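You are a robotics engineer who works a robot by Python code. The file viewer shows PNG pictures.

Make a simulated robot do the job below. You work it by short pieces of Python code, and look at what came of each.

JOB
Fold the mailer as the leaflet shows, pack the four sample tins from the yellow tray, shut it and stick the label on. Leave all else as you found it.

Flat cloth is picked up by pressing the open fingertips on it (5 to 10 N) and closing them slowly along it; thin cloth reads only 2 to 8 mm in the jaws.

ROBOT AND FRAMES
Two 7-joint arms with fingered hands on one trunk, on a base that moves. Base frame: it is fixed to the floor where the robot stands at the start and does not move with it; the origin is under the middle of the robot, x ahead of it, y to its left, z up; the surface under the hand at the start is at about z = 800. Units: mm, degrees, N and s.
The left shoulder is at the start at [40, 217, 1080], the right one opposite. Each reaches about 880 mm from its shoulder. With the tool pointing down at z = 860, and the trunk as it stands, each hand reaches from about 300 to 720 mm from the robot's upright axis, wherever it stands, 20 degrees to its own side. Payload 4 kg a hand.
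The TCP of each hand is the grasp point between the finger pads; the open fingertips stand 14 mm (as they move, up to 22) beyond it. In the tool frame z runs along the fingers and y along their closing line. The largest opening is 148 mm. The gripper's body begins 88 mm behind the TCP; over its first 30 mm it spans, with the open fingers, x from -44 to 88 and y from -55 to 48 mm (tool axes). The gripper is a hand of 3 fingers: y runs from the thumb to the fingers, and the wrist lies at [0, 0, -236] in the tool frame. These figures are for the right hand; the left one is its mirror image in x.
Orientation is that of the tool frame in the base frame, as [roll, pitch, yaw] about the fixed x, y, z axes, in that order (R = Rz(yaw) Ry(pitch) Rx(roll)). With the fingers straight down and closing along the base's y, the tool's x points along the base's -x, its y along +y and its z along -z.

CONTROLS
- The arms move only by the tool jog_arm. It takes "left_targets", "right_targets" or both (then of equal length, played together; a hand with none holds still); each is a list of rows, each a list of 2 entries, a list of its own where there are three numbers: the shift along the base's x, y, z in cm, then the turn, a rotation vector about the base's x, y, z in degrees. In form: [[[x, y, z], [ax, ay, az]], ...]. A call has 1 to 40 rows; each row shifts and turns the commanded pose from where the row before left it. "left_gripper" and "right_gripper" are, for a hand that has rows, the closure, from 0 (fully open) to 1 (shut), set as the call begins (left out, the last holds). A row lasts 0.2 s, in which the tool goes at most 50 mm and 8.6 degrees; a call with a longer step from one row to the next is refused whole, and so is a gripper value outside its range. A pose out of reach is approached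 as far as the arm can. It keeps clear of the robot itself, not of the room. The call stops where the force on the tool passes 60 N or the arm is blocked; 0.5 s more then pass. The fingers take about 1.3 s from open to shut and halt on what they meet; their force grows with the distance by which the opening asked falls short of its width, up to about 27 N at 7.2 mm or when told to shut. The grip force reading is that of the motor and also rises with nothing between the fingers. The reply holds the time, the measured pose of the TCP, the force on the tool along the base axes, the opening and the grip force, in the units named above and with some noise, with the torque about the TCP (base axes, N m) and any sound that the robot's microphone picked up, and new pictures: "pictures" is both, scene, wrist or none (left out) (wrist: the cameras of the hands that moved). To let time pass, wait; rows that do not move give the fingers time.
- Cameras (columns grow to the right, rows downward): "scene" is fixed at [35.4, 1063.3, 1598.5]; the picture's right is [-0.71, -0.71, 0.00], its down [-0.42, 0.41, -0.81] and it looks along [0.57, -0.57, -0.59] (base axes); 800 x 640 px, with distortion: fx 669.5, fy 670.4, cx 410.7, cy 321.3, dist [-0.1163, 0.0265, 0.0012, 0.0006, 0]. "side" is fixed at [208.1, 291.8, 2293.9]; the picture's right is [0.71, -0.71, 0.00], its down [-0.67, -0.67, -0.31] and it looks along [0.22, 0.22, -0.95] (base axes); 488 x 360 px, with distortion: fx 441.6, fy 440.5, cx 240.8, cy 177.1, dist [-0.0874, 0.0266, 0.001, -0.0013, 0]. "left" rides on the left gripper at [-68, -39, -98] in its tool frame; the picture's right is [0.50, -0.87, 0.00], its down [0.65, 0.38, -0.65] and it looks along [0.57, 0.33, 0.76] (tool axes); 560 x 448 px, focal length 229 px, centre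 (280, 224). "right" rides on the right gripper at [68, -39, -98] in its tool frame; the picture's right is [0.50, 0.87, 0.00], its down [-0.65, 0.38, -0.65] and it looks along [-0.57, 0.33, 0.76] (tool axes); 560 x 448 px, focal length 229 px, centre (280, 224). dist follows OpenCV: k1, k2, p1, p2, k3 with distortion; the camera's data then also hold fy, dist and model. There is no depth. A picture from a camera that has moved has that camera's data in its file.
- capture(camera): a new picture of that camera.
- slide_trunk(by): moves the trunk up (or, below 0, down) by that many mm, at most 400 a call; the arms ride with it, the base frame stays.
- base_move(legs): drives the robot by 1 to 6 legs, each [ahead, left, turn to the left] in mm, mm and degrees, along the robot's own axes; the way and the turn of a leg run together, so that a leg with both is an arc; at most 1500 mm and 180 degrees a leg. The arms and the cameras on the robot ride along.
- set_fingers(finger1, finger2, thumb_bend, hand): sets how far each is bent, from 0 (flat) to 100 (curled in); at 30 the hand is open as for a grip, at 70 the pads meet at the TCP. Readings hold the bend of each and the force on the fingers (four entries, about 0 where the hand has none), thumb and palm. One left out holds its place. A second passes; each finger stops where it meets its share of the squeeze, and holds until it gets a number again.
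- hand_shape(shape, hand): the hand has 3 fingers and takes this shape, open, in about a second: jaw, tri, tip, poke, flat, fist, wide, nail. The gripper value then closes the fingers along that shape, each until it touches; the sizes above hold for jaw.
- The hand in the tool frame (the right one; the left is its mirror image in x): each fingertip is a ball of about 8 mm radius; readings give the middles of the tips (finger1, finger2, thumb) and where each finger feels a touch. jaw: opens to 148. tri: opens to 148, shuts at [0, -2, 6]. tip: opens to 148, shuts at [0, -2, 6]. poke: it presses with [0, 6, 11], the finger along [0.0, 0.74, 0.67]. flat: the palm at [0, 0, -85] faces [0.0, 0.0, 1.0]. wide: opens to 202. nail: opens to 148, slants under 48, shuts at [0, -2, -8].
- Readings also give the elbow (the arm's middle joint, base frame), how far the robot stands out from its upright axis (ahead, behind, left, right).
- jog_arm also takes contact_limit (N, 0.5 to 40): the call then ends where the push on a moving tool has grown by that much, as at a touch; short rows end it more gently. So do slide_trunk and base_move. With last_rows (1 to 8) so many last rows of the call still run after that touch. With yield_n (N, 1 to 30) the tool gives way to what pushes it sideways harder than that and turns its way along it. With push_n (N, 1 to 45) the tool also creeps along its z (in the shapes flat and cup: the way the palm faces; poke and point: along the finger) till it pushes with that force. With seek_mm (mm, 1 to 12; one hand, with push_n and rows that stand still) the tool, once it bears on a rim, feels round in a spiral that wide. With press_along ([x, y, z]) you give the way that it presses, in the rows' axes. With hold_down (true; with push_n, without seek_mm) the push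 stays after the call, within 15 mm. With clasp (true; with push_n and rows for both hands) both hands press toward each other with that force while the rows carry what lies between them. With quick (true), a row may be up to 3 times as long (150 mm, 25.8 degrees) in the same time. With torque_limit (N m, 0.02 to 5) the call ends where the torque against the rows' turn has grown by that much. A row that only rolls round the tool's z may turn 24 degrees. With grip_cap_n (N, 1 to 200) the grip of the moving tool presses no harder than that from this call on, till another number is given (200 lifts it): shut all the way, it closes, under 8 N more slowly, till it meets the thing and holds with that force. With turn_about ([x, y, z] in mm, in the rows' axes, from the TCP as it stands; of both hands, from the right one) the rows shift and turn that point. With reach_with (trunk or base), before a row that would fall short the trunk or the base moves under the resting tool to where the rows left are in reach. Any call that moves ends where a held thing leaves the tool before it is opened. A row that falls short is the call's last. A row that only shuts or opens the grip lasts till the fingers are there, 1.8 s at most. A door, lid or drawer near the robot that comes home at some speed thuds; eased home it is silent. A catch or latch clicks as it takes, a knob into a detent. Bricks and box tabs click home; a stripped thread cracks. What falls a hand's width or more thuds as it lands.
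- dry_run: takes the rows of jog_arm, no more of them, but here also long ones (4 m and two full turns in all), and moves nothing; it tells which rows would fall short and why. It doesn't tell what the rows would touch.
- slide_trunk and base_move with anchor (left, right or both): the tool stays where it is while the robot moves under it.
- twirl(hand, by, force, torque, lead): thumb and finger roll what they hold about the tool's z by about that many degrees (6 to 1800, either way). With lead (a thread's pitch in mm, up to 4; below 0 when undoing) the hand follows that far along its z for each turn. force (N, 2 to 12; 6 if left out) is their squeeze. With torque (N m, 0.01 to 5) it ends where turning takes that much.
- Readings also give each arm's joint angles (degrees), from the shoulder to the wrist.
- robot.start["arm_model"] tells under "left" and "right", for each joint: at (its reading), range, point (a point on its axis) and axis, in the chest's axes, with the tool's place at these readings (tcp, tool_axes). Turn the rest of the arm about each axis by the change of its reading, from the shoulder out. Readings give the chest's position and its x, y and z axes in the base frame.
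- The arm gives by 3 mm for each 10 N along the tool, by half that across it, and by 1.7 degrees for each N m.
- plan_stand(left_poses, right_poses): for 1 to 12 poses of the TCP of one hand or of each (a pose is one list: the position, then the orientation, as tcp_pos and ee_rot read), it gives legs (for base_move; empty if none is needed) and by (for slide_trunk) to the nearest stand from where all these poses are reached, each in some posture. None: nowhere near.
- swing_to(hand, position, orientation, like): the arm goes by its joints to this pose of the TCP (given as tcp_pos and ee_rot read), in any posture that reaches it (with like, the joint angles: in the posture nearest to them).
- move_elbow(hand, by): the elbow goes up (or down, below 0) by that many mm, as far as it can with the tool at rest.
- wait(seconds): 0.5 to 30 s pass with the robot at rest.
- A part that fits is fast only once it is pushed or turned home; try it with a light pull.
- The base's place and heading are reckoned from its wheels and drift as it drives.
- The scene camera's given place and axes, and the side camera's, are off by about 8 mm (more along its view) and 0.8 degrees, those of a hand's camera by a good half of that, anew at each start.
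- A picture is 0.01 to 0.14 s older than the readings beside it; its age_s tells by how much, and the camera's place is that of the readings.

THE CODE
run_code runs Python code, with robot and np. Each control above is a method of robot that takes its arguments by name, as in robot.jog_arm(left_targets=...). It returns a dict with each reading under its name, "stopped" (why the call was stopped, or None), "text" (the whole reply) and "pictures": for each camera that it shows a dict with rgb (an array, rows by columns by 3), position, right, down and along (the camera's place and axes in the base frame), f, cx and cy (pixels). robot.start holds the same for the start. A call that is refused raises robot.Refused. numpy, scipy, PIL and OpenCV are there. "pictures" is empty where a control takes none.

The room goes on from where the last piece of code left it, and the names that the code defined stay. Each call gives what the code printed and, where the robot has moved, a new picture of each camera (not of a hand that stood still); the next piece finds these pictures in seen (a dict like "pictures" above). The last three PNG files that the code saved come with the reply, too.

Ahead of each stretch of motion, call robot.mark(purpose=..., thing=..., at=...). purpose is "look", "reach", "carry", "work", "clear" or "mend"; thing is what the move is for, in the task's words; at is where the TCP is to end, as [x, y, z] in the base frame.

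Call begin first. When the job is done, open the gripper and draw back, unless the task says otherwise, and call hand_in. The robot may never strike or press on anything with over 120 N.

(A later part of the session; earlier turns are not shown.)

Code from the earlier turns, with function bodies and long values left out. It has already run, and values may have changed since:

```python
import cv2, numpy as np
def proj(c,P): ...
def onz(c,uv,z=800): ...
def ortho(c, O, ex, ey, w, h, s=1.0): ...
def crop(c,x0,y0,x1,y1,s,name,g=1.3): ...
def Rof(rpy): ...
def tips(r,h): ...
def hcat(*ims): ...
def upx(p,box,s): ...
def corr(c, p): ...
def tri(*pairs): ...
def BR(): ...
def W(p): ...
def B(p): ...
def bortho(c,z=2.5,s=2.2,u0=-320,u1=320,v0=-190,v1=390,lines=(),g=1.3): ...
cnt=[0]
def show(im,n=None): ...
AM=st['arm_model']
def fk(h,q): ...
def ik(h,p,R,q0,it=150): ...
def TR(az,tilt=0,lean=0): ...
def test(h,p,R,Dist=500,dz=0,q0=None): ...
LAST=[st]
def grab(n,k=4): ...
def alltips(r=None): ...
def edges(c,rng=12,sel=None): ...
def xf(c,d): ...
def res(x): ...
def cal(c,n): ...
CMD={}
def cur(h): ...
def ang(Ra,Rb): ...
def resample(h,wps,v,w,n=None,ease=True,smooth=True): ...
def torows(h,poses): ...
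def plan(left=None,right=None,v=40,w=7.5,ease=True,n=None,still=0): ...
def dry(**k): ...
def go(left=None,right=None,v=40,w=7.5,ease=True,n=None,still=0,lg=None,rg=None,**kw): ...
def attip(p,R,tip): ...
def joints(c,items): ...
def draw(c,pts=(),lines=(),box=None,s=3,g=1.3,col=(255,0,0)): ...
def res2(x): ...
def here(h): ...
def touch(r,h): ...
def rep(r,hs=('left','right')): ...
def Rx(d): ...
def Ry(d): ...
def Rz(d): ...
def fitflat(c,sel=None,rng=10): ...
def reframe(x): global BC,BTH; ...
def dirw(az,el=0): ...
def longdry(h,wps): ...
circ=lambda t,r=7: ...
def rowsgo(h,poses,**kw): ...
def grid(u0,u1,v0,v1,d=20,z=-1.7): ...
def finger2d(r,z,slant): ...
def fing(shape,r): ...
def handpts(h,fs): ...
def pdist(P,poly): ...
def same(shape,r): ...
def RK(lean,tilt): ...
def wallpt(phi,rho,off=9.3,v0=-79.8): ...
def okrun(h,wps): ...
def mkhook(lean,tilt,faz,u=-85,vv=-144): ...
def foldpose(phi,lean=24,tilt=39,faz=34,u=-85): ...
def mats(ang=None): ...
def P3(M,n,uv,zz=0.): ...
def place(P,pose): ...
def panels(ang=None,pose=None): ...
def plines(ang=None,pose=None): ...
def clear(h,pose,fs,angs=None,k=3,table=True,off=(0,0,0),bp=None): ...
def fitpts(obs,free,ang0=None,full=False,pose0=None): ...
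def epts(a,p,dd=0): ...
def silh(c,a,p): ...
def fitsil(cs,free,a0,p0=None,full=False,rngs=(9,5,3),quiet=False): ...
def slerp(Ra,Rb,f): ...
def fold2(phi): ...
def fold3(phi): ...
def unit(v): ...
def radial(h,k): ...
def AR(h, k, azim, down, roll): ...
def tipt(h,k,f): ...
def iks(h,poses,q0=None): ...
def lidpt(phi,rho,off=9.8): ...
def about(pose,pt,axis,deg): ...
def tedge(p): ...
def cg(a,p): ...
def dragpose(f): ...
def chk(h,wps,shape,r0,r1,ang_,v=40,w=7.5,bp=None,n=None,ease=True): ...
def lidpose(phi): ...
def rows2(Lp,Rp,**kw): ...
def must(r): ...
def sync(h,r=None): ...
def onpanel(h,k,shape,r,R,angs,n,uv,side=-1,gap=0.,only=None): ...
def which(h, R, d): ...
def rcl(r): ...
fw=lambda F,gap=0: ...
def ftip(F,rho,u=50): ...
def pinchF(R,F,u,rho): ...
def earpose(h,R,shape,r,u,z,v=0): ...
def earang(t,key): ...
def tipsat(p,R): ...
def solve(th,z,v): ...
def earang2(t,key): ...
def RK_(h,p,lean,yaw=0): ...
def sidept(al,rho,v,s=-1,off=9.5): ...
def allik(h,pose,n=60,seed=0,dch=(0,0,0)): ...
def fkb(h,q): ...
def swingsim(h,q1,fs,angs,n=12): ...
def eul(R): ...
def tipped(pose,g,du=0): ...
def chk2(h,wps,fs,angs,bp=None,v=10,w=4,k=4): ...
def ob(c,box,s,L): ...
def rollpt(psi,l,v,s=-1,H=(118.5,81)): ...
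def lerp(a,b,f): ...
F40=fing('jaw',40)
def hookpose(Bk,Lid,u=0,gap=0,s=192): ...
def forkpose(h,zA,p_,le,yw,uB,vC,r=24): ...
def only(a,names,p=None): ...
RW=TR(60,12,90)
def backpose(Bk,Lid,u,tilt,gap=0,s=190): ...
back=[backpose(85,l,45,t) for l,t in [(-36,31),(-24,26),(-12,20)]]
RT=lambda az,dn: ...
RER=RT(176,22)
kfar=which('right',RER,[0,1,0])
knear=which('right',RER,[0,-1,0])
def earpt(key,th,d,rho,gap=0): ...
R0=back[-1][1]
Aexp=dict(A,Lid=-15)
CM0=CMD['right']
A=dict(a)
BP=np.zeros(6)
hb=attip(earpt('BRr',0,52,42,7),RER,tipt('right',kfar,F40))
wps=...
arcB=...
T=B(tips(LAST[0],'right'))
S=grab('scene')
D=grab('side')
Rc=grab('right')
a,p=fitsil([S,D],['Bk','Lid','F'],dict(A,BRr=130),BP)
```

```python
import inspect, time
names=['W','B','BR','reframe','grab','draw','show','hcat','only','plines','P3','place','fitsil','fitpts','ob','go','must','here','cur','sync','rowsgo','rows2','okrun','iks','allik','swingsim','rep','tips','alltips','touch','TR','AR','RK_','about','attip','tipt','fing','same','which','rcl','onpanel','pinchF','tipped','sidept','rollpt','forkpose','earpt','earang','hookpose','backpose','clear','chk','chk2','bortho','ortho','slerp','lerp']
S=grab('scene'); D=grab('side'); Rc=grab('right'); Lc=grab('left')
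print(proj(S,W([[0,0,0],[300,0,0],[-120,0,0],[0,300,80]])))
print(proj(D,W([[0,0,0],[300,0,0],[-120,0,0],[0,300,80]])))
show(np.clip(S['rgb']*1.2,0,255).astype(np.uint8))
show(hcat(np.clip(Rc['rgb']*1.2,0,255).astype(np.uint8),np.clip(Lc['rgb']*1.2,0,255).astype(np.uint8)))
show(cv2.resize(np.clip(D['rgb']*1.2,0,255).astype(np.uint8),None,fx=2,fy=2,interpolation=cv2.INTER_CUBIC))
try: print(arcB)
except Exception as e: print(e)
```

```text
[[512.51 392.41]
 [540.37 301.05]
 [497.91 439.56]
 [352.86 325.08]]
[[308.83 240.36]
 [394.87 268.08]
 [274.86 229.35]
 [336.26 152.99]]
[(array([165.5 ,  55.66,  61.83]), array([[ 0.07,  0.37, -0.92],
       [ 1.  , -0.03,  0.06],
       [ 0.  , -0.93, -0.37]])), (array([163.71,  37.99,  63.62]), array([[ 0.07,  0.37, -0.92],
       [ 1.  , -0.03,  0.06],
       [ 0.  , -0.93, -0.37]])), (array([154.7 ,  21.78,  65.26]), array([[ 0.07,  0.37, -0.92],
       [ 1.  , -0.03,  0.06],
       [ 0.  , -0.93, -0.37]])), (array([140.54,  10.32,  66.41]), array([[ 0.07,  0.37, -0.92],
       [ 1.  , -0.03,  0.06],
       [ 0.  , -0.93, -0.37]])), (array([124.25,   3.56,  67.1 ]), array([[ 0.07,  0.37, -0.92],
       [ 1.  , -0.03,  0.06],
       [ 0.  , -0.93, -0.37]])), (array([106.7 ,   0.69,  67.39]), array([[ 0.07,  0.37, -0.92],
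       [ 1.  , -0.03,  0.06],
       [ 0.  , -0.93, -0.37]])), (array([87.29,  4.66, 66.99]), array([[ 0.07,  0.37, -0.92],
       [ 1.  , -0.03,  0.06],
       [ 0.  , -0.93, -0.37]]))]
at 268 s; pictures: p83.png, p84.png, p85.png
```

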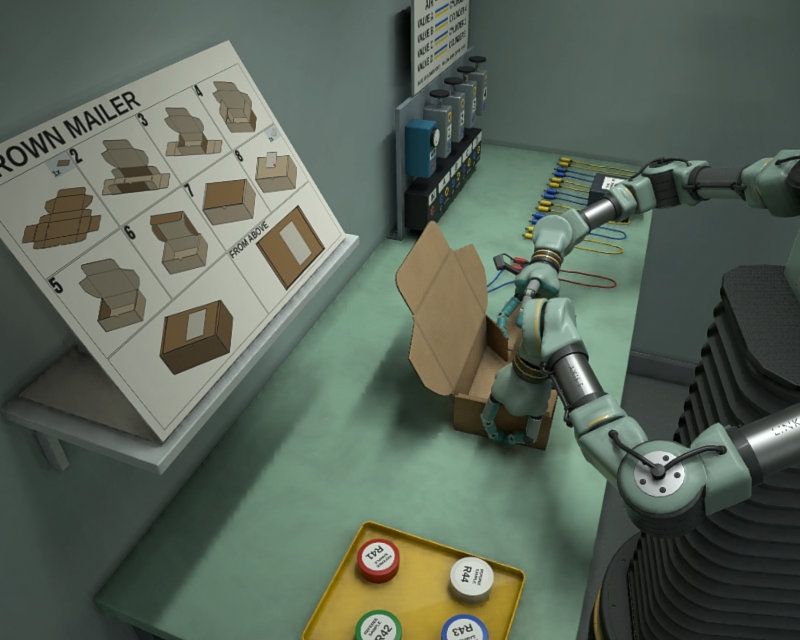

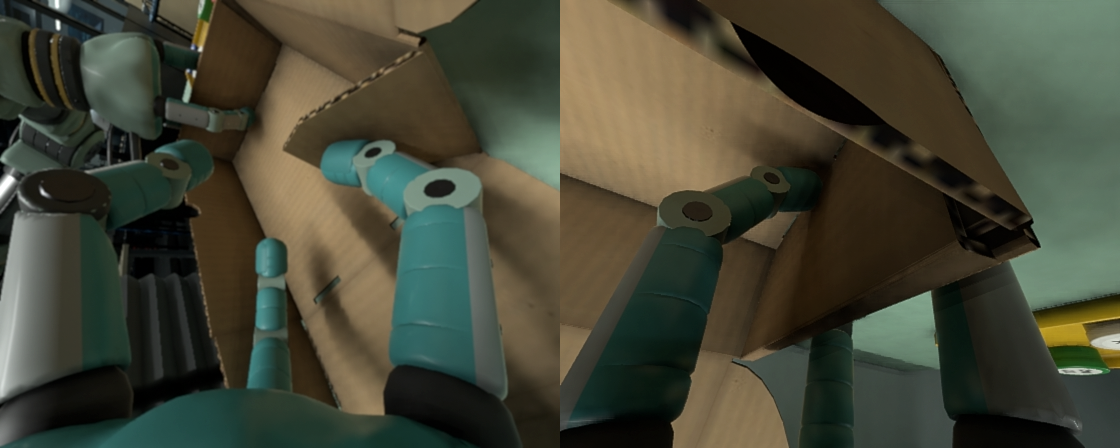

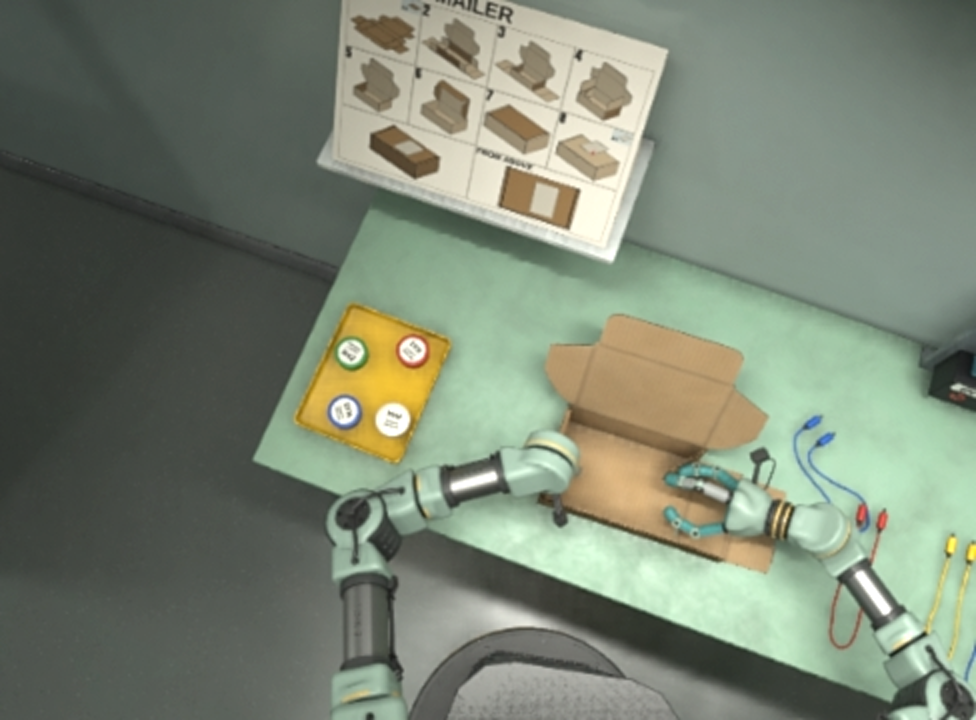

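```python
a,p=fitsil([S,D],['F','Bk','Lid'],dict(a,BRr=130),p)
reframe([p[0],p[1],p[5]]); A=dict(a); A['BRr']=70
print(cur('right')[0], tips(LAST[0],'right') is not None, B(tips(LAST[0],'right')).round(1))
tn=tipt('right',1,F40[1] if isinstance(F40[0],list) else F40)
print('tn',tn)
ths=[20,42,65,88,111,133]; ds=[52,50,48,46,44.5,43]
arcF=[attip(earpt('FR',th,d,42),RER,tn) for th,d in zip(ths,ds)]
e0=earpt('FR',0,54,42,2.5); print(e0)
wpF=[attip([150,-28,46],RER,tn),attip([201,-52,47],RER,tn),attip([204,-78,45],RER,tn),attip([196,e0[1]-1,43],RER,tn),attip(e0,RER,tn)]
FS=F40 if isinstance(F40[0],list) else [F40]*3
chk2('right',wpF,FS,dict(A,BRr=131),k=6)
for q in wpF: print(q[0].round(),clear('right',q,FS,dict(A,BRr=70),k=3))
for q,th in zip(arcF,ths): print(th,q[0].round(),clear('right',q,FS,dict(A,FR=th,BRr=70),k=4))
print(okrun('right',wpF+arcF)); print(iks('right',wpF+arcF))
```

```text
n [137, 269] med 0.31 pose [0.8 1.9 0.  0.  0.  0.1] {'F': 82.7, 'Bk': 85.6, 'DR': 12.3, 'Lid': -23.3, 'DL': 3.3, 'FL': 90.0, 'BL': 90.0, 'OL': 90.0, 'RL': 90.0, 'IL': 90.0, 'BRr': 130.0}
[86.47  2.64 66.99] True [[ 91.3  36.   45.4]
 [ 86.8 -30.5  44.9]
 [ 67.8   5.1 100.8]]
tn [-34.64  20.     6.  ]
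[171.85 -93.64  40.35]
right 19 tightest [(2.0, 18, 'f1tip/FR'), (2.3, 17, 'f1tip/FR'), (2.5, 15, 'f1tip/FR'), (3.0, 16, 'f1tip/FR'), (4.4, 14, 'f1tip/FR'), (5.0, 0, 'f0tip/BRr')]
[150.   7.  67.] [('f0tip/BRr', 11.8), ('f1p/FR', 22.2), ('f1m/FR', 23.2)]
[201. -17.  68.] [('f1tip/FR', 22.7), ('f1d/FR', 24.9), ('f1m/FR', 27.1)]
[204. -43.  66.] [('f1tip/FR', 6.1), ('f1d/FR', 18.6), ('f1m/FR', 24.4)]
[196. -60.  64.] [('f1tip/FR', 4.7), ('f1d/FR', 17.9), ('f1m/FR', 23.9)]
[172. -59.  61.] [('f1tip/FR', 2.0), ('f1d/FR', 8.3), ('f1m/FR', 10.7)]
20 [170. -38.  64.] [('f1tip/FR', -0.5), ('f1d/FR', 9.9), ('f1m/FR', 14.0), ('f0tip/BRr', 26.9)]
42 [162. -21.  66.] [('f1tip/FR', -0.5), ('f1d/FR', 12.9), ('f0tip/BRr', 14.3), ('f1m/FR', 18.5)]
65 [147.  -8.  68.] [('f1tip/FR', -0.5), ('f0tip/BRr', 3.6), ('f1d/FR', 13.9), ('f0d/BRr', 18.1)]
88 [129.  -2.  68.] [('f0tip/BRr', -8.9), ('f1tip/FR', -0.5), ('f0d/BRr', 3.4), ('f0m/BRr', 9.6)]
111 [111.  -2.  68.] [('f0m/BRr', -7.8), ('f0d/BRr', -6.8), ('f1tip/FR', -0.5), ('f0tip/BRr', 1.3)]
133 [96. -9. 67.] [('f0m/BRr', -8.3), ('f1tip/FR', -0.5), ('f0d/BRr', 3.6), ('f1d/FR', 4.7)]
OK
[([49, 59, -68, 88, -51, 55, -104], 0, [506, -238, 236]), ([45, 66, -66, 89, -47, 59, -111], 0, [535, -269, 251]), ([41, 69, -66, 95, -45, 55, -112], 0, [547, -286, 258]), ([40, 70, -66, 99, -44, 51, -111], 0, [552, -293, 259]), ([41, 68, -67, 101, -46, 48, -107], 0, [544, -284, 251]), ([43, 66, -67, 97, -47, 50, -106], 0, [535, -272, 247]), ([46, 63, -68, 94, -49, 52, -105], 0, [525, -258, 242]), ([48, 61, -68, 92, -50, 52, -103], 0, [513, -245, 238]), ([49, 59, -69, 92, -52, 50, -100], 0, [503, -235, 234]), ([50, 57, -70, 93, -53, 47, -97], 0, [496, -229, 231]), ([50, 56, -71, 95, -54, 44, -94], 0, [493, -226, 229])]
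at 268 s; pictures: scene, side
```

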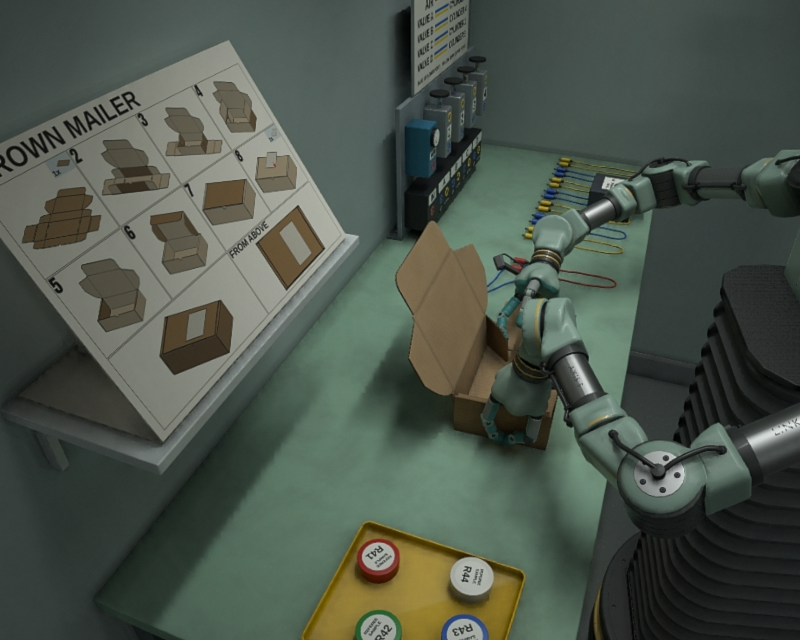

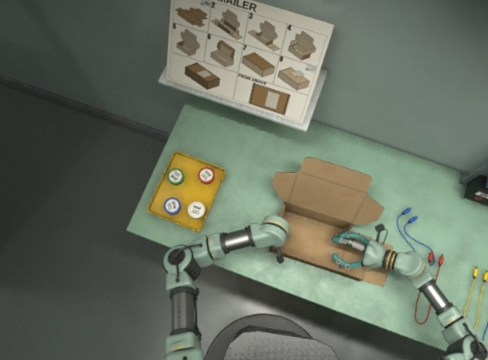

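```python
wpF=[attip([150,-28,46],RER,tn),attip([203,-50,47],RER,tn),attip([208,-78,45],RER,tn),attip([197,e0[1]-3,43],RER,tn),attip(e0+[0,-1,0],RER,tn)]
robot.mark(purpose='reach',thing='right front ear of the mailer',at=W(wpF[-1][0]).tolist())
r=must(go(right=wpF,v=28,rg=rcl(40)))
Rc=grab('right'); D=grab('side')
show(hcat(draw(Rc,alltips(),only(A,['F','FR','BRr','OR','floor']),None,2,1.2),draw(D,alltips(),only(A,['F','FR','BRr','OR','floor']),(270,190,440,320),6,1.2)))
```

```text
t 270.5 stopped None []
  right tcp [172.7 -58.5  57.8] F [-0.31  0.5   0.2 ]  w 64.8 jaw ff [0.0, 0.0, 0.0, 0.0, 0.1, 0.1] 
     tips [[176.9, -24.4, 36.7], [172.2, -92.8, 36.9], [153.2, -57.2, 92.8]] q [38, 68, -64, 101, -46, 48, -108] el [ 542. -289.  249.] touch None
at 271 s; pictures: scene, right, side
```

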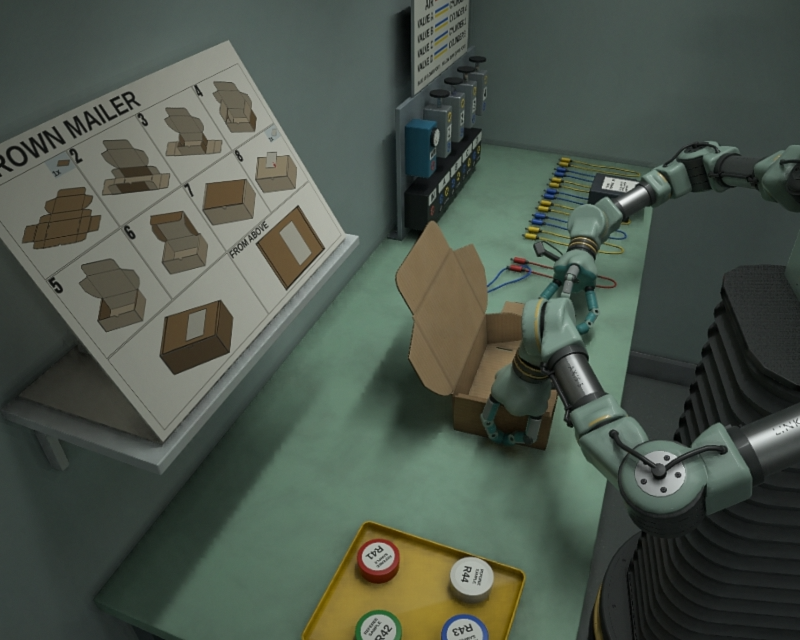

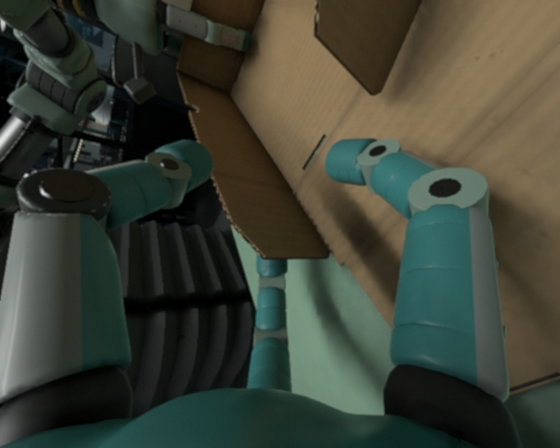

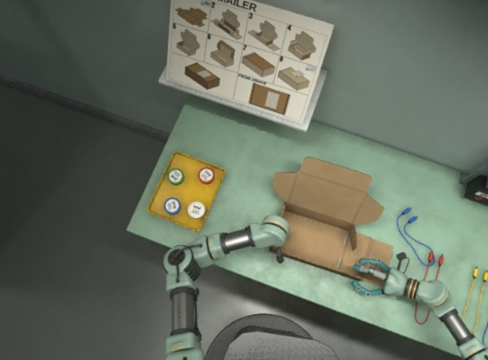

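```python
robot.mark(purpose='work',thing='fold the right front ear in',at=W(arcF[-1][0]).tolist())
r=must(go(right=arcF,v=16,rg=rcl(40),still=1))
print(earang(B(tips(r,'right'))[1],'FR'))
import os; print(sorted(os.listdir('.'))[-5:],cnt)
```

```text
t 273.2 stopped None []
  right tcp [97.3 -7.2 66.7] F [0.56 1.51 0.6 ]  w 63.4 jaw ff [0.5, 0.8, 0.0, 0.1, 0.1, 0.1] 
     tips [[101.0, 27.0, 45.1], [96.9, -41.1, 46.6], [77.8, -5.9, 101.7]] q [50, 57, -71, 95, -53, 44, -95] el [ 494. -226.  229.] touch [(0, [91.9, 30.6, 46.6], [-9.1, 3.6, 1.5]), (1, [89.8, -44.4, 46.9], [-7.1, -3.3, 0.3])]
(130.2, 45.6, 41.5)
['r_o.png', 's0.png', 'sc_o.png', 'sd_o.png', 'side.png'] [86]
at 273 s; pictures: scene, right, side
```

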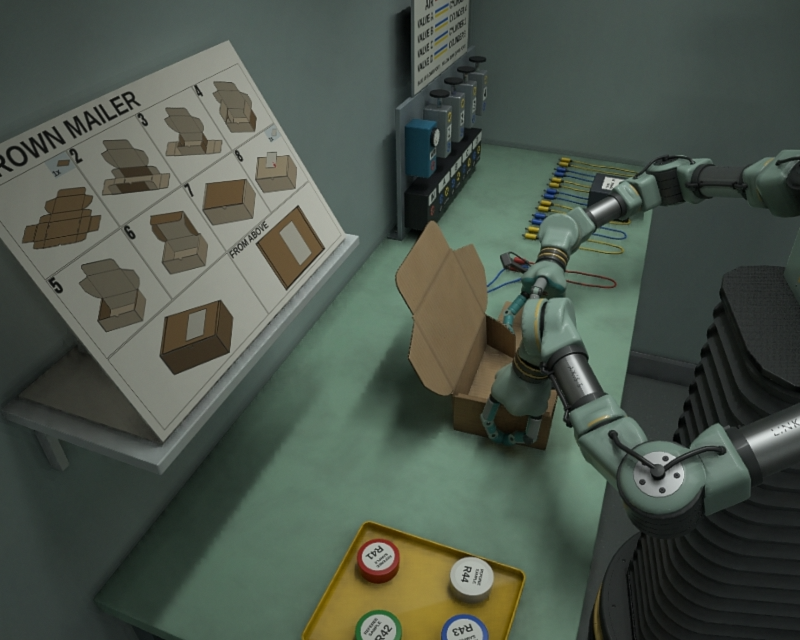

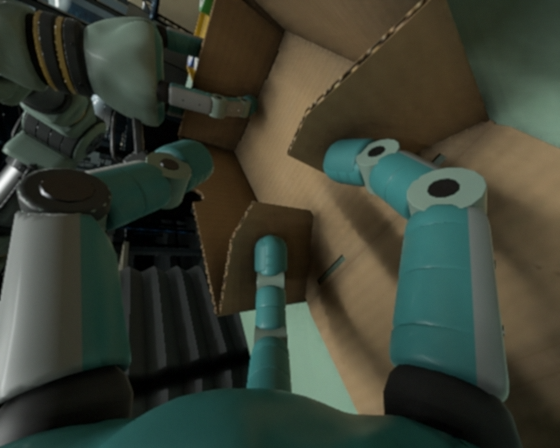

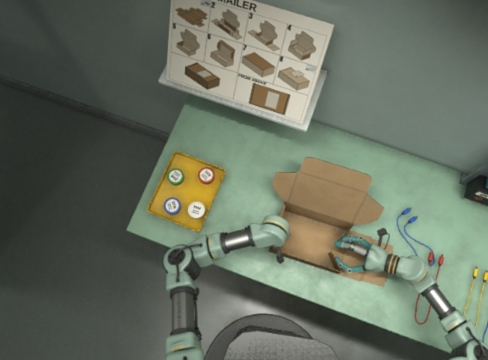

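```python
T=B(tips(LAST[0],'right'))
for du,dv in((-11,5.5),(-12,6),(-13,6)):
    print(du,dv,earang(T[1]+[du,dv,0],'FR'),earang(T[0]+[du,dv,0],'BRr'))
p0=cur('right')[0]; print(p0,B(LAST[0]['right_tcp_pos']))
tgt=B(LAST[0]['right_tcp_pos'])+[-12,6,0]
r=must(go(right=[(tgt,RER)],v=5,rg=rcl(40),still=2))
T=B(tips(r,'right')); print(earang(T[1],'FR'),earang(T[0],'BRr'))
```

```text
-11 5.5 (135.2, 55.9, 40.9) (131.4, 54.4, 41.4)
-12 6 (135.6, 56.8, 40.8) (132.5, 54.5, 41.4)
-13 6 (136.3, 57.4, 40.8) (133.3, 55.1, 41.4)
[95.55 -9.27 67.49] [97.32 -7.23 66.68]
t 274.8 stopped None []
  right tcp [84.1  0.1 64.9] F [ 0.91  0.04 -0.05] mean w 64.1 jaw ff [0.7, 0.7, 0.0, 0.0, 0.0, 0.1] 
     tips [[87.8, 34.3, 43.3], [83.4, -34.7, 44.7], [64.6, 1.4, 99.9]] q [51, 55, -72, 94, -53, 44, -94] el [ 484. -219.  227.] touch [(0, [79.1, 37.6, 43.9], [-8.8, 3.3, 0.6]), (1, [79.2, -42.8, 43.0], [-4.2, -8.0, -1.7])]
(136.5, 57.8, 38.9) (134.6, 53.9, 39.7)
at 275 s; pictures: scene, right, side
```

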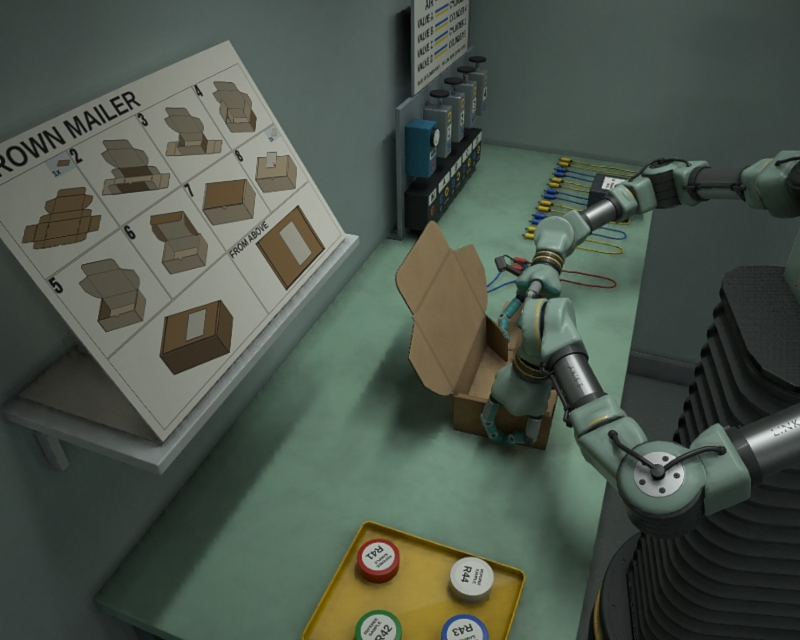

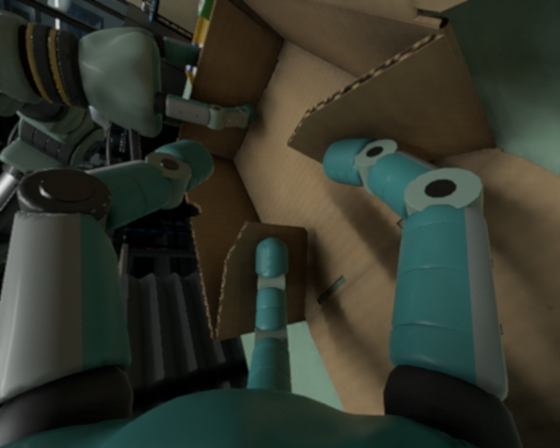

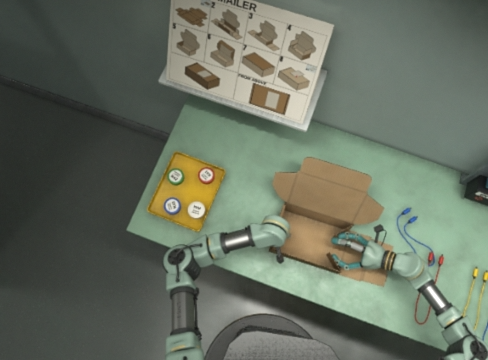

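```python
A.update(FR=73,BRr=73); sync('left')
r=LAST[0]; print('L tcp',B(r['left_tcp_pos']).round(1),'cmd',cur('left')[0].round(1),'tips',B(tips(r,'left')).round(1).tolist(),'F',(np.array(r['left_force'])@BR()).round(1),r['left_finger forces'],ang(cur('left')[1],RW),touch(r,'left'))
F33=fing('jaw',33); FS=[F33]*3; TM=(tipt('right',0,F33)+tipt('right',1,F33))/2; TT=tipt('right',2,F33)
def RP(p,az=180): return AR('right',2,az,p,180) if p<89.9 else AR('right',2,az,89.9,180)
pre=attip([303,0,11],RP(22,178),TM); ins=attip([255,0,11],RP(22,178),TM)
rs=[attip(sidept(al,rho,0,s=1,off=11),RP(p_),TM) for al,rho,p_ in[(12,135,21),(25,134,19),(40,132,15),(55,130,9),(70,128,3),(82,126,-1),(89,124,-3)]]
dn=[attip([131,0,z],RP(p_),TM) for z,p_ in[(100,-2),(68,3)]]
ro=[attip([131,0,z],RP(p_),TM) for z,p_ in[(68,20),(68,45),(67,70),(62,90)]]
fk_=[attip([131,0,16],RP(90),TM)]
print(pre[0].round(),clear('right',pre,FS,A,k=4)); print(ins[0].round(),clear('right',ins,FS,dict(A,OR=12),k=5))
for q,al in zip(rs,(12,25,40,55,70,82,89)): print(al,q[0].round(),clear('right',q,FS,dict(A,OR=al,FR=90,BRr=90),k=4))
for q in dn: print(q[0].round(),clear('right',q,FS,dict(A,OR=90,FR=90,BRr=90),k=5))
for q,(rr,ir) in zip(ro+fk_,[(20,5),(45,12),(70,22),(90,35),(95,66)]): print(q[0].round(),(q[0]+q[1]@TT).round(),clear('right',q,FS,dict(A,OR=90,FR=90,BRr=90,RR=rr,IR=ir),k=6))
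keys=[pre,ins]+rs+dn+ro+fk_
print(okrun('right',keys))
for x in iks('right',keys): print(x)
print(np.array(AM['right']['range']).tolist())
```

```text
L tcp [-123.    -7.4   16.3] cmd [-122.7   -6.2   10.7] tips [[-109.6, -9.3, 12.5], [-128.3, -5.9, 13.7], [-128.2, -14.5, 13.0]] F [-1.5 -3.4 18.7] [29.0, 0.0, 0.1, 0.0, 0.0, 0.0] 1.229583490763928 [(0, [-113.5, -8.8, 12.0], [-3.9, 0.5, -0.6])]
[302.   0.  29.] [('f1tip/table', 4.2), ('f0tip/table', 4.2), ('f1m/table', 4.5), ('f0m/table', 4.5)]
[254.   0.  29.] [('f1tip/table', 4.2), ('f0tip/table', 4.2), ('f1m/table', 4.5), ('f0m/table', 4.5), ('f1tip/IR', 7.1)]
12 [254.  -0.  35.] [('f0tip/IR', 1.0), ('f1tip/IR', 1.0), ('f0d/IR', 3.0), ('f1d/IR', 3.0)]
25 [246.  -0.  64.] [('f1tip/IR', 1.0), ('f0tip/IR', 1.0), ('f0d/IR', 6.2), ('f1d/IR', 6.2)]
40 [230.  -0.  94.] [('f0tip/IR', 0.9), ('f1tip/IR', 0.9), ('f1d/IR', 9.8), ('f0d/IR', 9.8)]
55 [207.  -0. 117.] [('f0tip/IR', 0.9), ('f1tip/IR', 0.9), ('f0d/IR', 12.5), ('f1d/IR', 12.5)]
70 [179.  -0. 133.] [('f0tip/IR', 0.9), ('f1tip/IR', 0.9), ('f2tip/IR', 11.0), ('f0d/IR', 13.8)]
82 [155.  -0. 140.] [('f0tip/IR', 0.9), ('f1tip/IR', 0.9), ('f2tip/IR', 11.4), ('f0d/IR', 13.6)]
89 [140.  -0. 140.] [('f0tip/IR', 0.9), ('f1tip/IR', 0.9), ('f2tip/IR', 13.0), ('f0d/IR', 13.0)]
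[138.  -0. 116.] [('f1tip/IR', 0.9), ('f0tip/IR', 0.9), ('f2tip/IR', 2.6), ('f1tip/RR', 11.1), ('f0tip/RR', 11.1)]
[136.  -0.  85.] [('f2tip/IR', -1.7), ('f0tip/OR', 0.9), ('f1tip/OR', 0.9), ('f0tip/RR', 3.2), ('f1tip/RR', 3.2)]
[131.  -0.  86.] [114.  -0. 115.] [('f2tip/IR', 0.5), ('f0tip/OR', 0.9), ('f1tip/OR', 0.9), ('f0tip/RR', 3.2), ('f1tip/RR', 3.2), ('f1tip/FR', 3.4)]
[124.  -0.  84.] [ 96.  -0. 103.] [('f2tip/IR', -1.3), ('f0tip/OR', 0.9), ('f1tip/OR', 0.9), ('f1tip/RR', 3.2), ('f0tip/RR', 3.2), ('f1tip/FR', 3.4)]
[118.  -0.  78.] [84. -0. 84.] [('f2tip/IR', -2.7), ('f0tip/OR', 0.9), ('f1tip/OR', 0.9), ('f1tip/FR', 3.4), ('f0tip/BRr', 3.4), ('f0tip/RR', 3.7)]
[115.  -0.  68.] [82. -0. 62.] [('f2tip/IR', -2.5), ('f0tip/OR', 0.9), ('f1tip/OR', 0.9), ('f1tip/FR', 3.4), ('f0tip/BRr', 3.4), ('f0tip/RR', 4.8)]
[115.  -0.  22.] [82. -0. 16.] [('f0tip/OR', 0.9), ('f1tip/OR', 0.9), ('f2tip/IR', 1.2), ('f1tip/FR', 3.4), ('f0tip/BRr', 3.4), ('f0d/OR', 4.9)]
OK
([45, 63, -67, 63, -51, 86, -136], 0, [524, -260, 238])
([44, 62, -66, 71, -50, 76, -128], 0, [520, -257, 233])
([45, 61, -67, 69, -51, 80, -130], 0, [516, -252, 233])
([46, 63, -66, 73, -49, 79, -127], 0, [522, -255, 242])
([46, 63, -64, 76, -46, 78, -125], 0, [524, -256, 245])
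([45, 62, -62, 79, -42, 77, -125], 0, [520, -254, 238])
([43, 59, -60, 80, -37, 74, -125], 0, [510, -250, 225])
([42, 57, -58, 81, -34, 72, -126], 0, [500, -246, 211])
([41, 55, -58, 82, -33, 71, -126], 0, [492, -243, 203])
([40, 53, -59, 79, -34, 72, -129], 0, [485, -241, 194])
([41, 53, -61, 77, -38, 70, -128], 0, [481, -239, 192])
([52, 58, -71, 88, -49, 57, -106], 0, [499, -226, 240])
([75, 57, -89, 98, -79, 55, -70], 0, [488, -190, 307])
([90, 46, -103, 101, -102, 70, -48], 0, [432, -141, 361])
([97, 33, -113, 97, -111, 84, -42], 0, [357, -107, 393])
([92, 32, -114, 95, -113, 80, -40], 0, [352, -104, 364])
[[-66.0, 170.0], [-23.0, 147.0], [-147.0, 147.0], [2.0, 144.0], [-164.0, 164.0], [-164.0, 164.0], [-172.0, 172.0]]
at 275 s; pictures: scene, side
```

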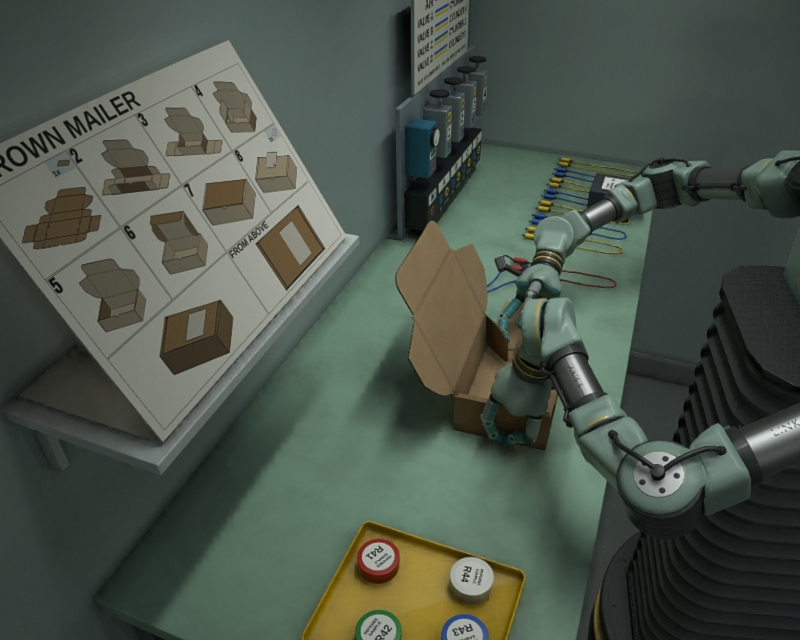

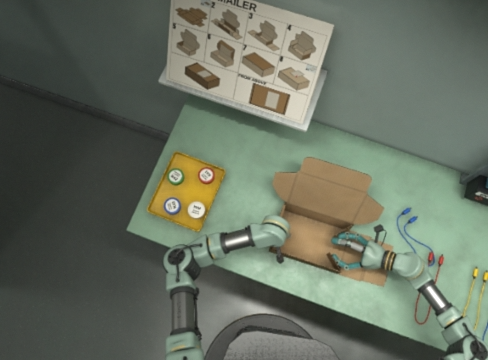

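```python
robot.mark(purpose='reach',thing='right side panel of the mailer',at=W(pre[0]).tolist())
pr=cur('right')[0]
must(go(right=[(pr+[95,0,0],RER)],n=5,ease=False,rg=rcl(40)))
sync('left'); pl,Rl=cur('left'); print(pl)
ptop=np.array([-121.5,-7,63.])
Lp=[(pl+[0,0,3],Rl),(pl+[0,0,6],Rl),(pl+[0,0,9],Rl)]+[(pl+[0,0,9]+(ptop-pl-[0,0,9])*f,slerp(Rl,RW,f)) for f in (.2,.45,.7,.9,1,1)]
Rp=resample('right',[attip([280,0,38],RP(22,177),TM),attip([300,0,26],RP(22,178),TM),attip([304,0,12.5],RP(22,178),TM)],40,7.5,n=9)
robot.mark(purpose='reach',thing='top of the left wall, and right side panel of the mailer',at=W(ptop).tolist())
r=must(rows2(Lp,Rp,left_gripper=0.81,right_gripper=rcl(33)))
S=grab('scene'); D=grab('side'); Rc=grab('right'); Lc=grab('left')
a,p=fitsil([S,D],['F','Bk','Lid','FR','BRr','OR'],A)
show(hcat(draw(Rc,alltips(),only(a,['F','FR','BRr','OR','IR','floor'],p),None,1.5,1.2),draw(Lc,alltips(),only(a,['F','OL','IL'],p),None,1.5,1.4)),'a1.png')
```

```text
t 276.5 stopped None []
  right tcp [180.2  -0.3  63.9] F [ 0.37  0.71 -0.3 ]  w 64.3 jaw ff [0.0, 0.1, 0.0, 0.0, 0.0, 0.1] 
     tips [[184.6, 34.1, 43.2], [179.3, -35.2, 43.8], [160.7, 1.1, 99.0]] q [46, 63, -66, 88, -49, 58, -109] el [ 516. -253.  243.] touch None
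[-122.79   -6.2    10.77]
t 279.7 stopped None []
  left tcp [-120.5   -8.3   59.3] F [-0.76 -0.17 -0.1 ]  w 39.7 wide ff [0.0, 0.1, 0.1, 0.0, 0.0, 0.0] 
     tips [[-93.4, -7.0, 52.7], [-134.0, 16.1, 59.3], [-134.3, -30.6, 48.1]] q [69, 21, -73, 97, 100, -118, 70] el [-346. -214.  250.] touch None
  right tcp [303.2   0.9  29.1] F [-0.09  0.05  0.  ]  w 49.4 jaw ff [0.0, 0.0, 0.0, 0.0, 0.1, 0.0] 
     tips [[304.2, 30.3, 12.6], [303.0, -27.1, 12.4], [285.3, 1.0, 57.6]] q [44, 64, -68, 64, -50, 86, -136] el [ 525. -262.  242.] touch None
n [170, 259] med 0.29 pose [-0.1 -1.4  0.   0.   0.  -0.1] {'F': 84.7, 'Bk': 84.1, 'DR': 12.3, 'Lid': -21.7, 'DL': 3.3, 'FL': 90.0, 'BL': 90.0, 'OL': 90.0, 'RL': 90.0, 'IL': 90.0, 'BRr': 73.0, 'FR': 73.0, 'OR': 0.4}
at 280 s; pictures: scene, right, left, side, a1.png
```

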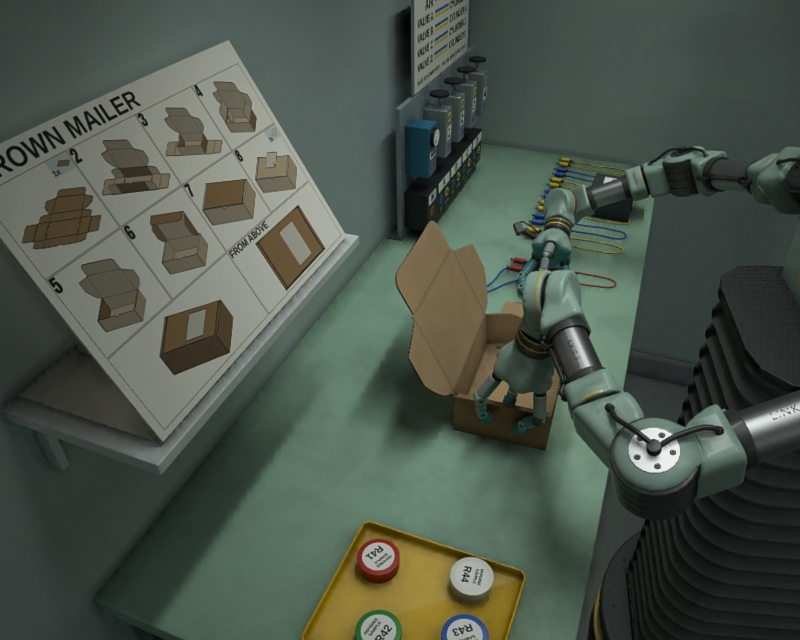

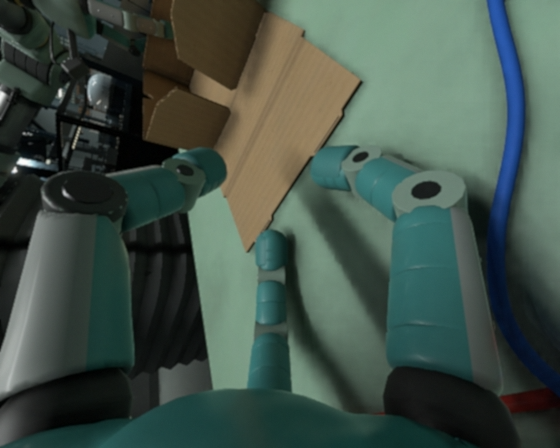

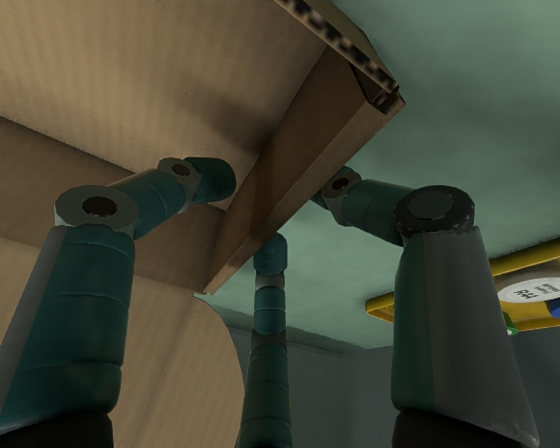

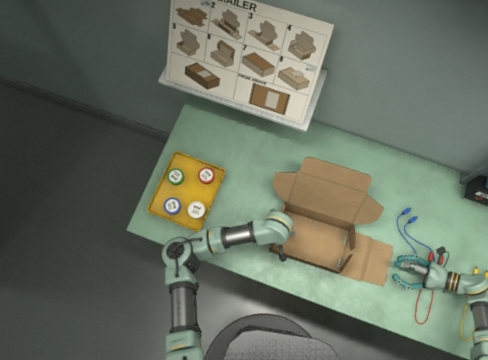

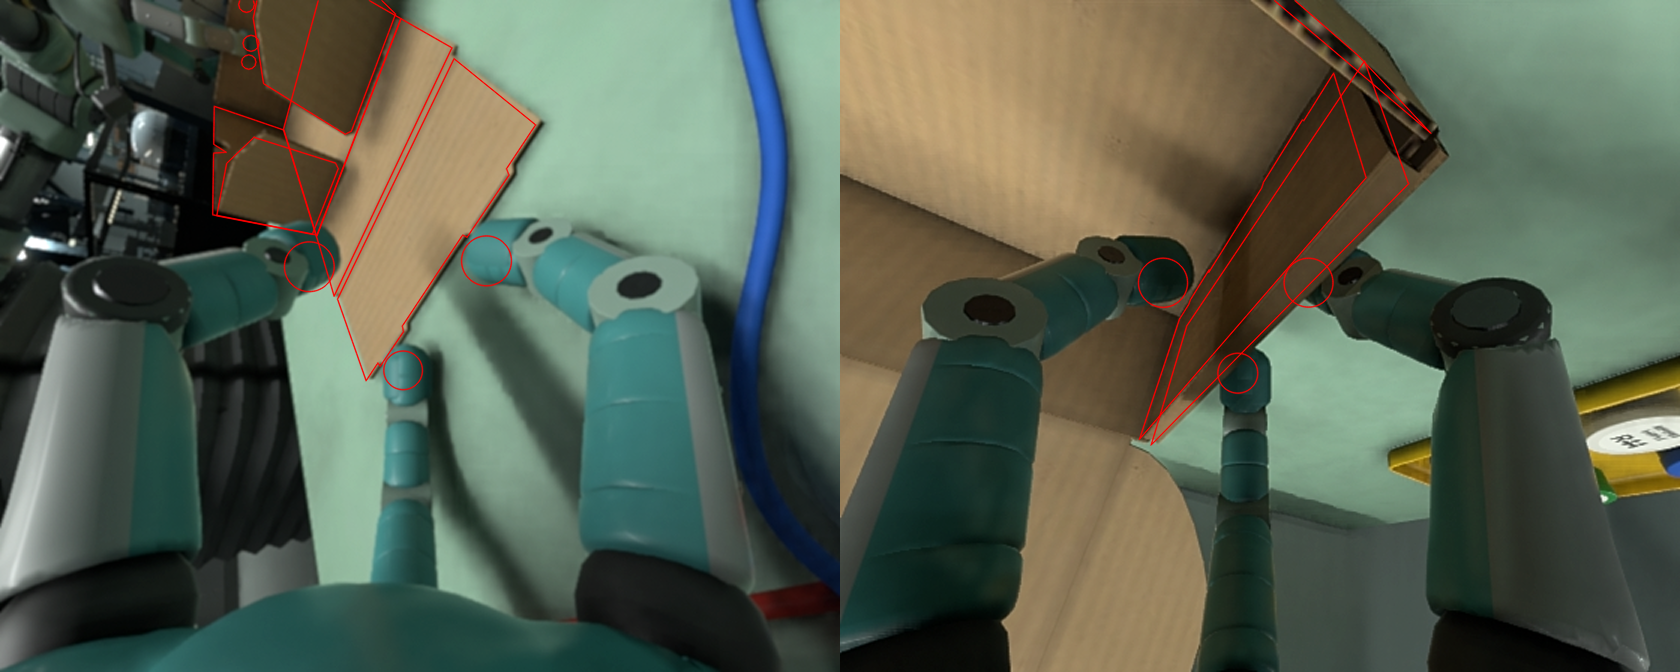

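```python
reframe([p[0],p[1],p[5]]); A=dict(a,OR=0)
print(cur('left')[0],B(LAST[0]['left_tcp_pos']))
pl=np.array([-123,-5,67.])
robot.mark(purpose='reach',thing='left wall of the mailer (hold)',at=W(pl).tolist())
r=must(go(left=[(pl,RW)],n=2,still=4,ease=False,lg=1.0,grip_cap_n=20))
print(r['left_finger_force'],r['left_bend'])
```

```text
[-121.41   -5.8    63.  ] [-120.37   -7.12   59.28]
t 281.5 stopped None []
  left tcp [-123.9   -6.5   63.6] F [0.05 0.18 0.31] mean w 3.4 wide ff [1.7, 0.2, 0.0, 0.0, 1.9, 0.0] 
     tips [[-105.2, -4.3, 57.3], [-129.2, 2.7, 58.9], [-127.7, -12.6, 55.0]] q [70, 21, -73, 97, 101, -118, 70] el [-349. -215.  251.] touch [(0, [-111.7, -4.6, 57.0], [-6.5, -0.3, -0.2]), (2, [-121.4, -12.3, 54.6], [6.4, 0.4, -0.4])]
0.0 [64.0, 68.0, 70.0]
at 282 s; pictures: scene, left, side
```

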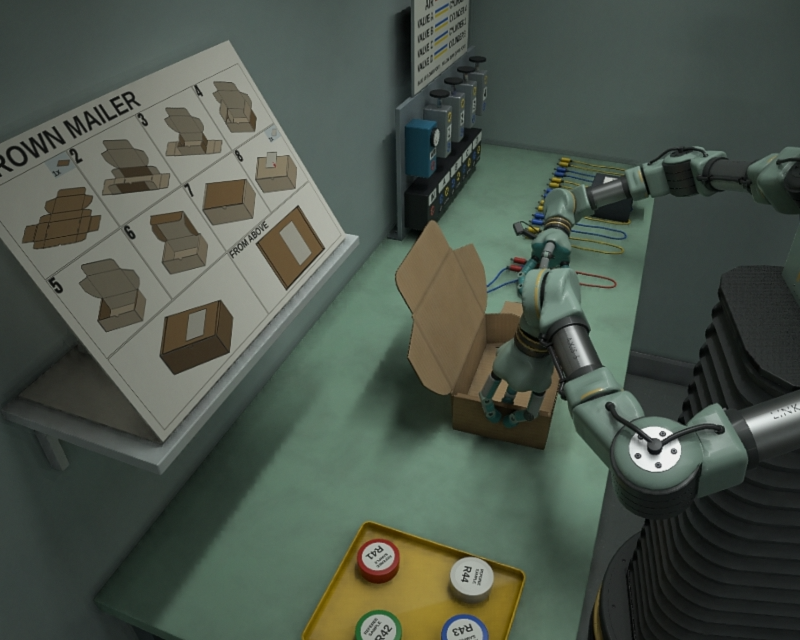

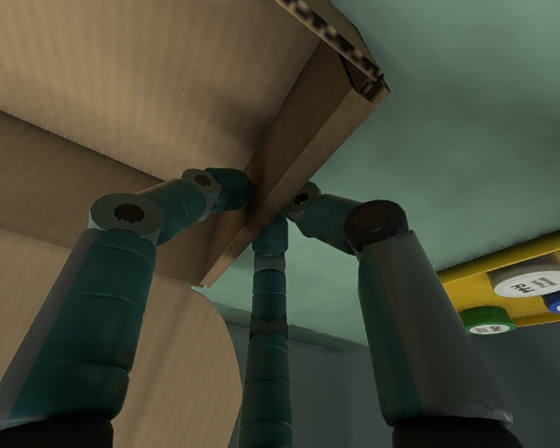

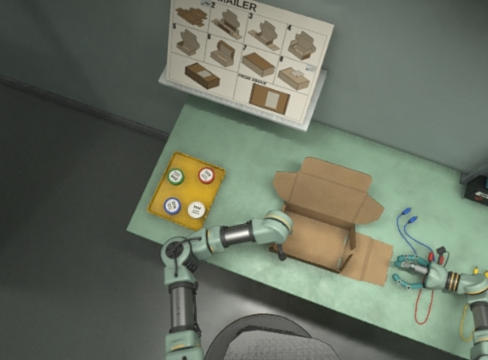

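```python
r=rep(robot.wait(seconds=0.7),['left'])
if r['left_finger forces'][0]<13: r=rep(robot.wait(seconds=0.6),['left'])
print(r['left_finger forces'])
if r['left_finger forces'][0]>13:
    PIV=[-121.5,0,-1.7]; q0=cur('left')
    Lp=[q0]*3+[about(q0,PIV,[0,1,0],-g) for g in (0.4,1.2,2.3,3.5,4.7,5.6,6,6)]
    print([x[0].round(1).tolist() for x in Lp[-2:]])
    robot.mark(purpose='work',thing='tip the mailer so that the right side panel lifts off the table',at=W(Lp[-1][0]).tolist())
    r=must(rowsgo('left',Lp,push_n=11,press_along=[0,0,-1],hold_down=True))
    S=grab('scene'); D=grab('side'); Rc=grab('right'); Lc=grab('left')
    a,p=fitsil([S,D],['Bk','Lid','OR'],A,[0,0,12,0,-5,0],full=True)
    show(hcat(draw(Rc,alltips(),only(a,['F','FR','BRr','OR','IR','floor'],p),None,1.5,1.2),draw(Lc,alltips(),only(a,['F','OL','IL'],p),None,1.5,1.4)),'a1.png')
```

```text
t 282.2 stopped None []
  left tcp [-123.4   -6.6   63.2] F [-0.23 -0.27  0.57] mean w 2.4 wide ff [18.4, 0.0, 0.0, 0.0, 0.0, 0.0] 
     tips [[-106.3, -3.3, 57.6], [-126.1, 0.2, 59.4], [-125.5, -10.2, 56.0]] q [69, 21, -73, 97, 101, -118, 70] el [-349. -215.  251.] touch [(0, [-111.4, -4.1, 57.1], [-5.1, -0.8, -0.5])]
[18.4, 0.0, 0.0, 0.0, 0.0, 0.0]
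[[-130.2, -5.0, 66.5], [-130.2, -5.0, 66.5]]
t 284.7 stopped None []
  left tcp [-130.4   -5.2   59.8] F [ 0.56 -1.97 10.5 ]  w 3.1 wide ff [22.8, 0.0, 0.1, 0.1, 0.1, 0.0] 
     tips [[-113.5, -3.2, 57.1], [-132.6, 1.6, 55.7], [-131.7, -8.2, 54.1]] q [66, 24, -68, 98, 100, -112, 64] el [-367. -227.  236.] touch [(0, [-117.4, -1.6, 56.6], [-3.9, 1.6, -0.5])]
n [178, 221] med 0.27 pose [ 0.4  2.  12.4 -1.2 -5.1 -0.4] {'F': 84.7, 'Bk': 85.0, 'DR': 12.3, 'Lid': -20.9, 'DL': 3.3, 'FL': 90.0, 'BL': 90.0, 'OL': 90.0, 'RL': 90.0, 'IL': 90.0, 'BRr': 73.0, 'FR': 73.0, 'OR': 0.5}
at 285 s; pictures: scene, left, side, a1.png
```

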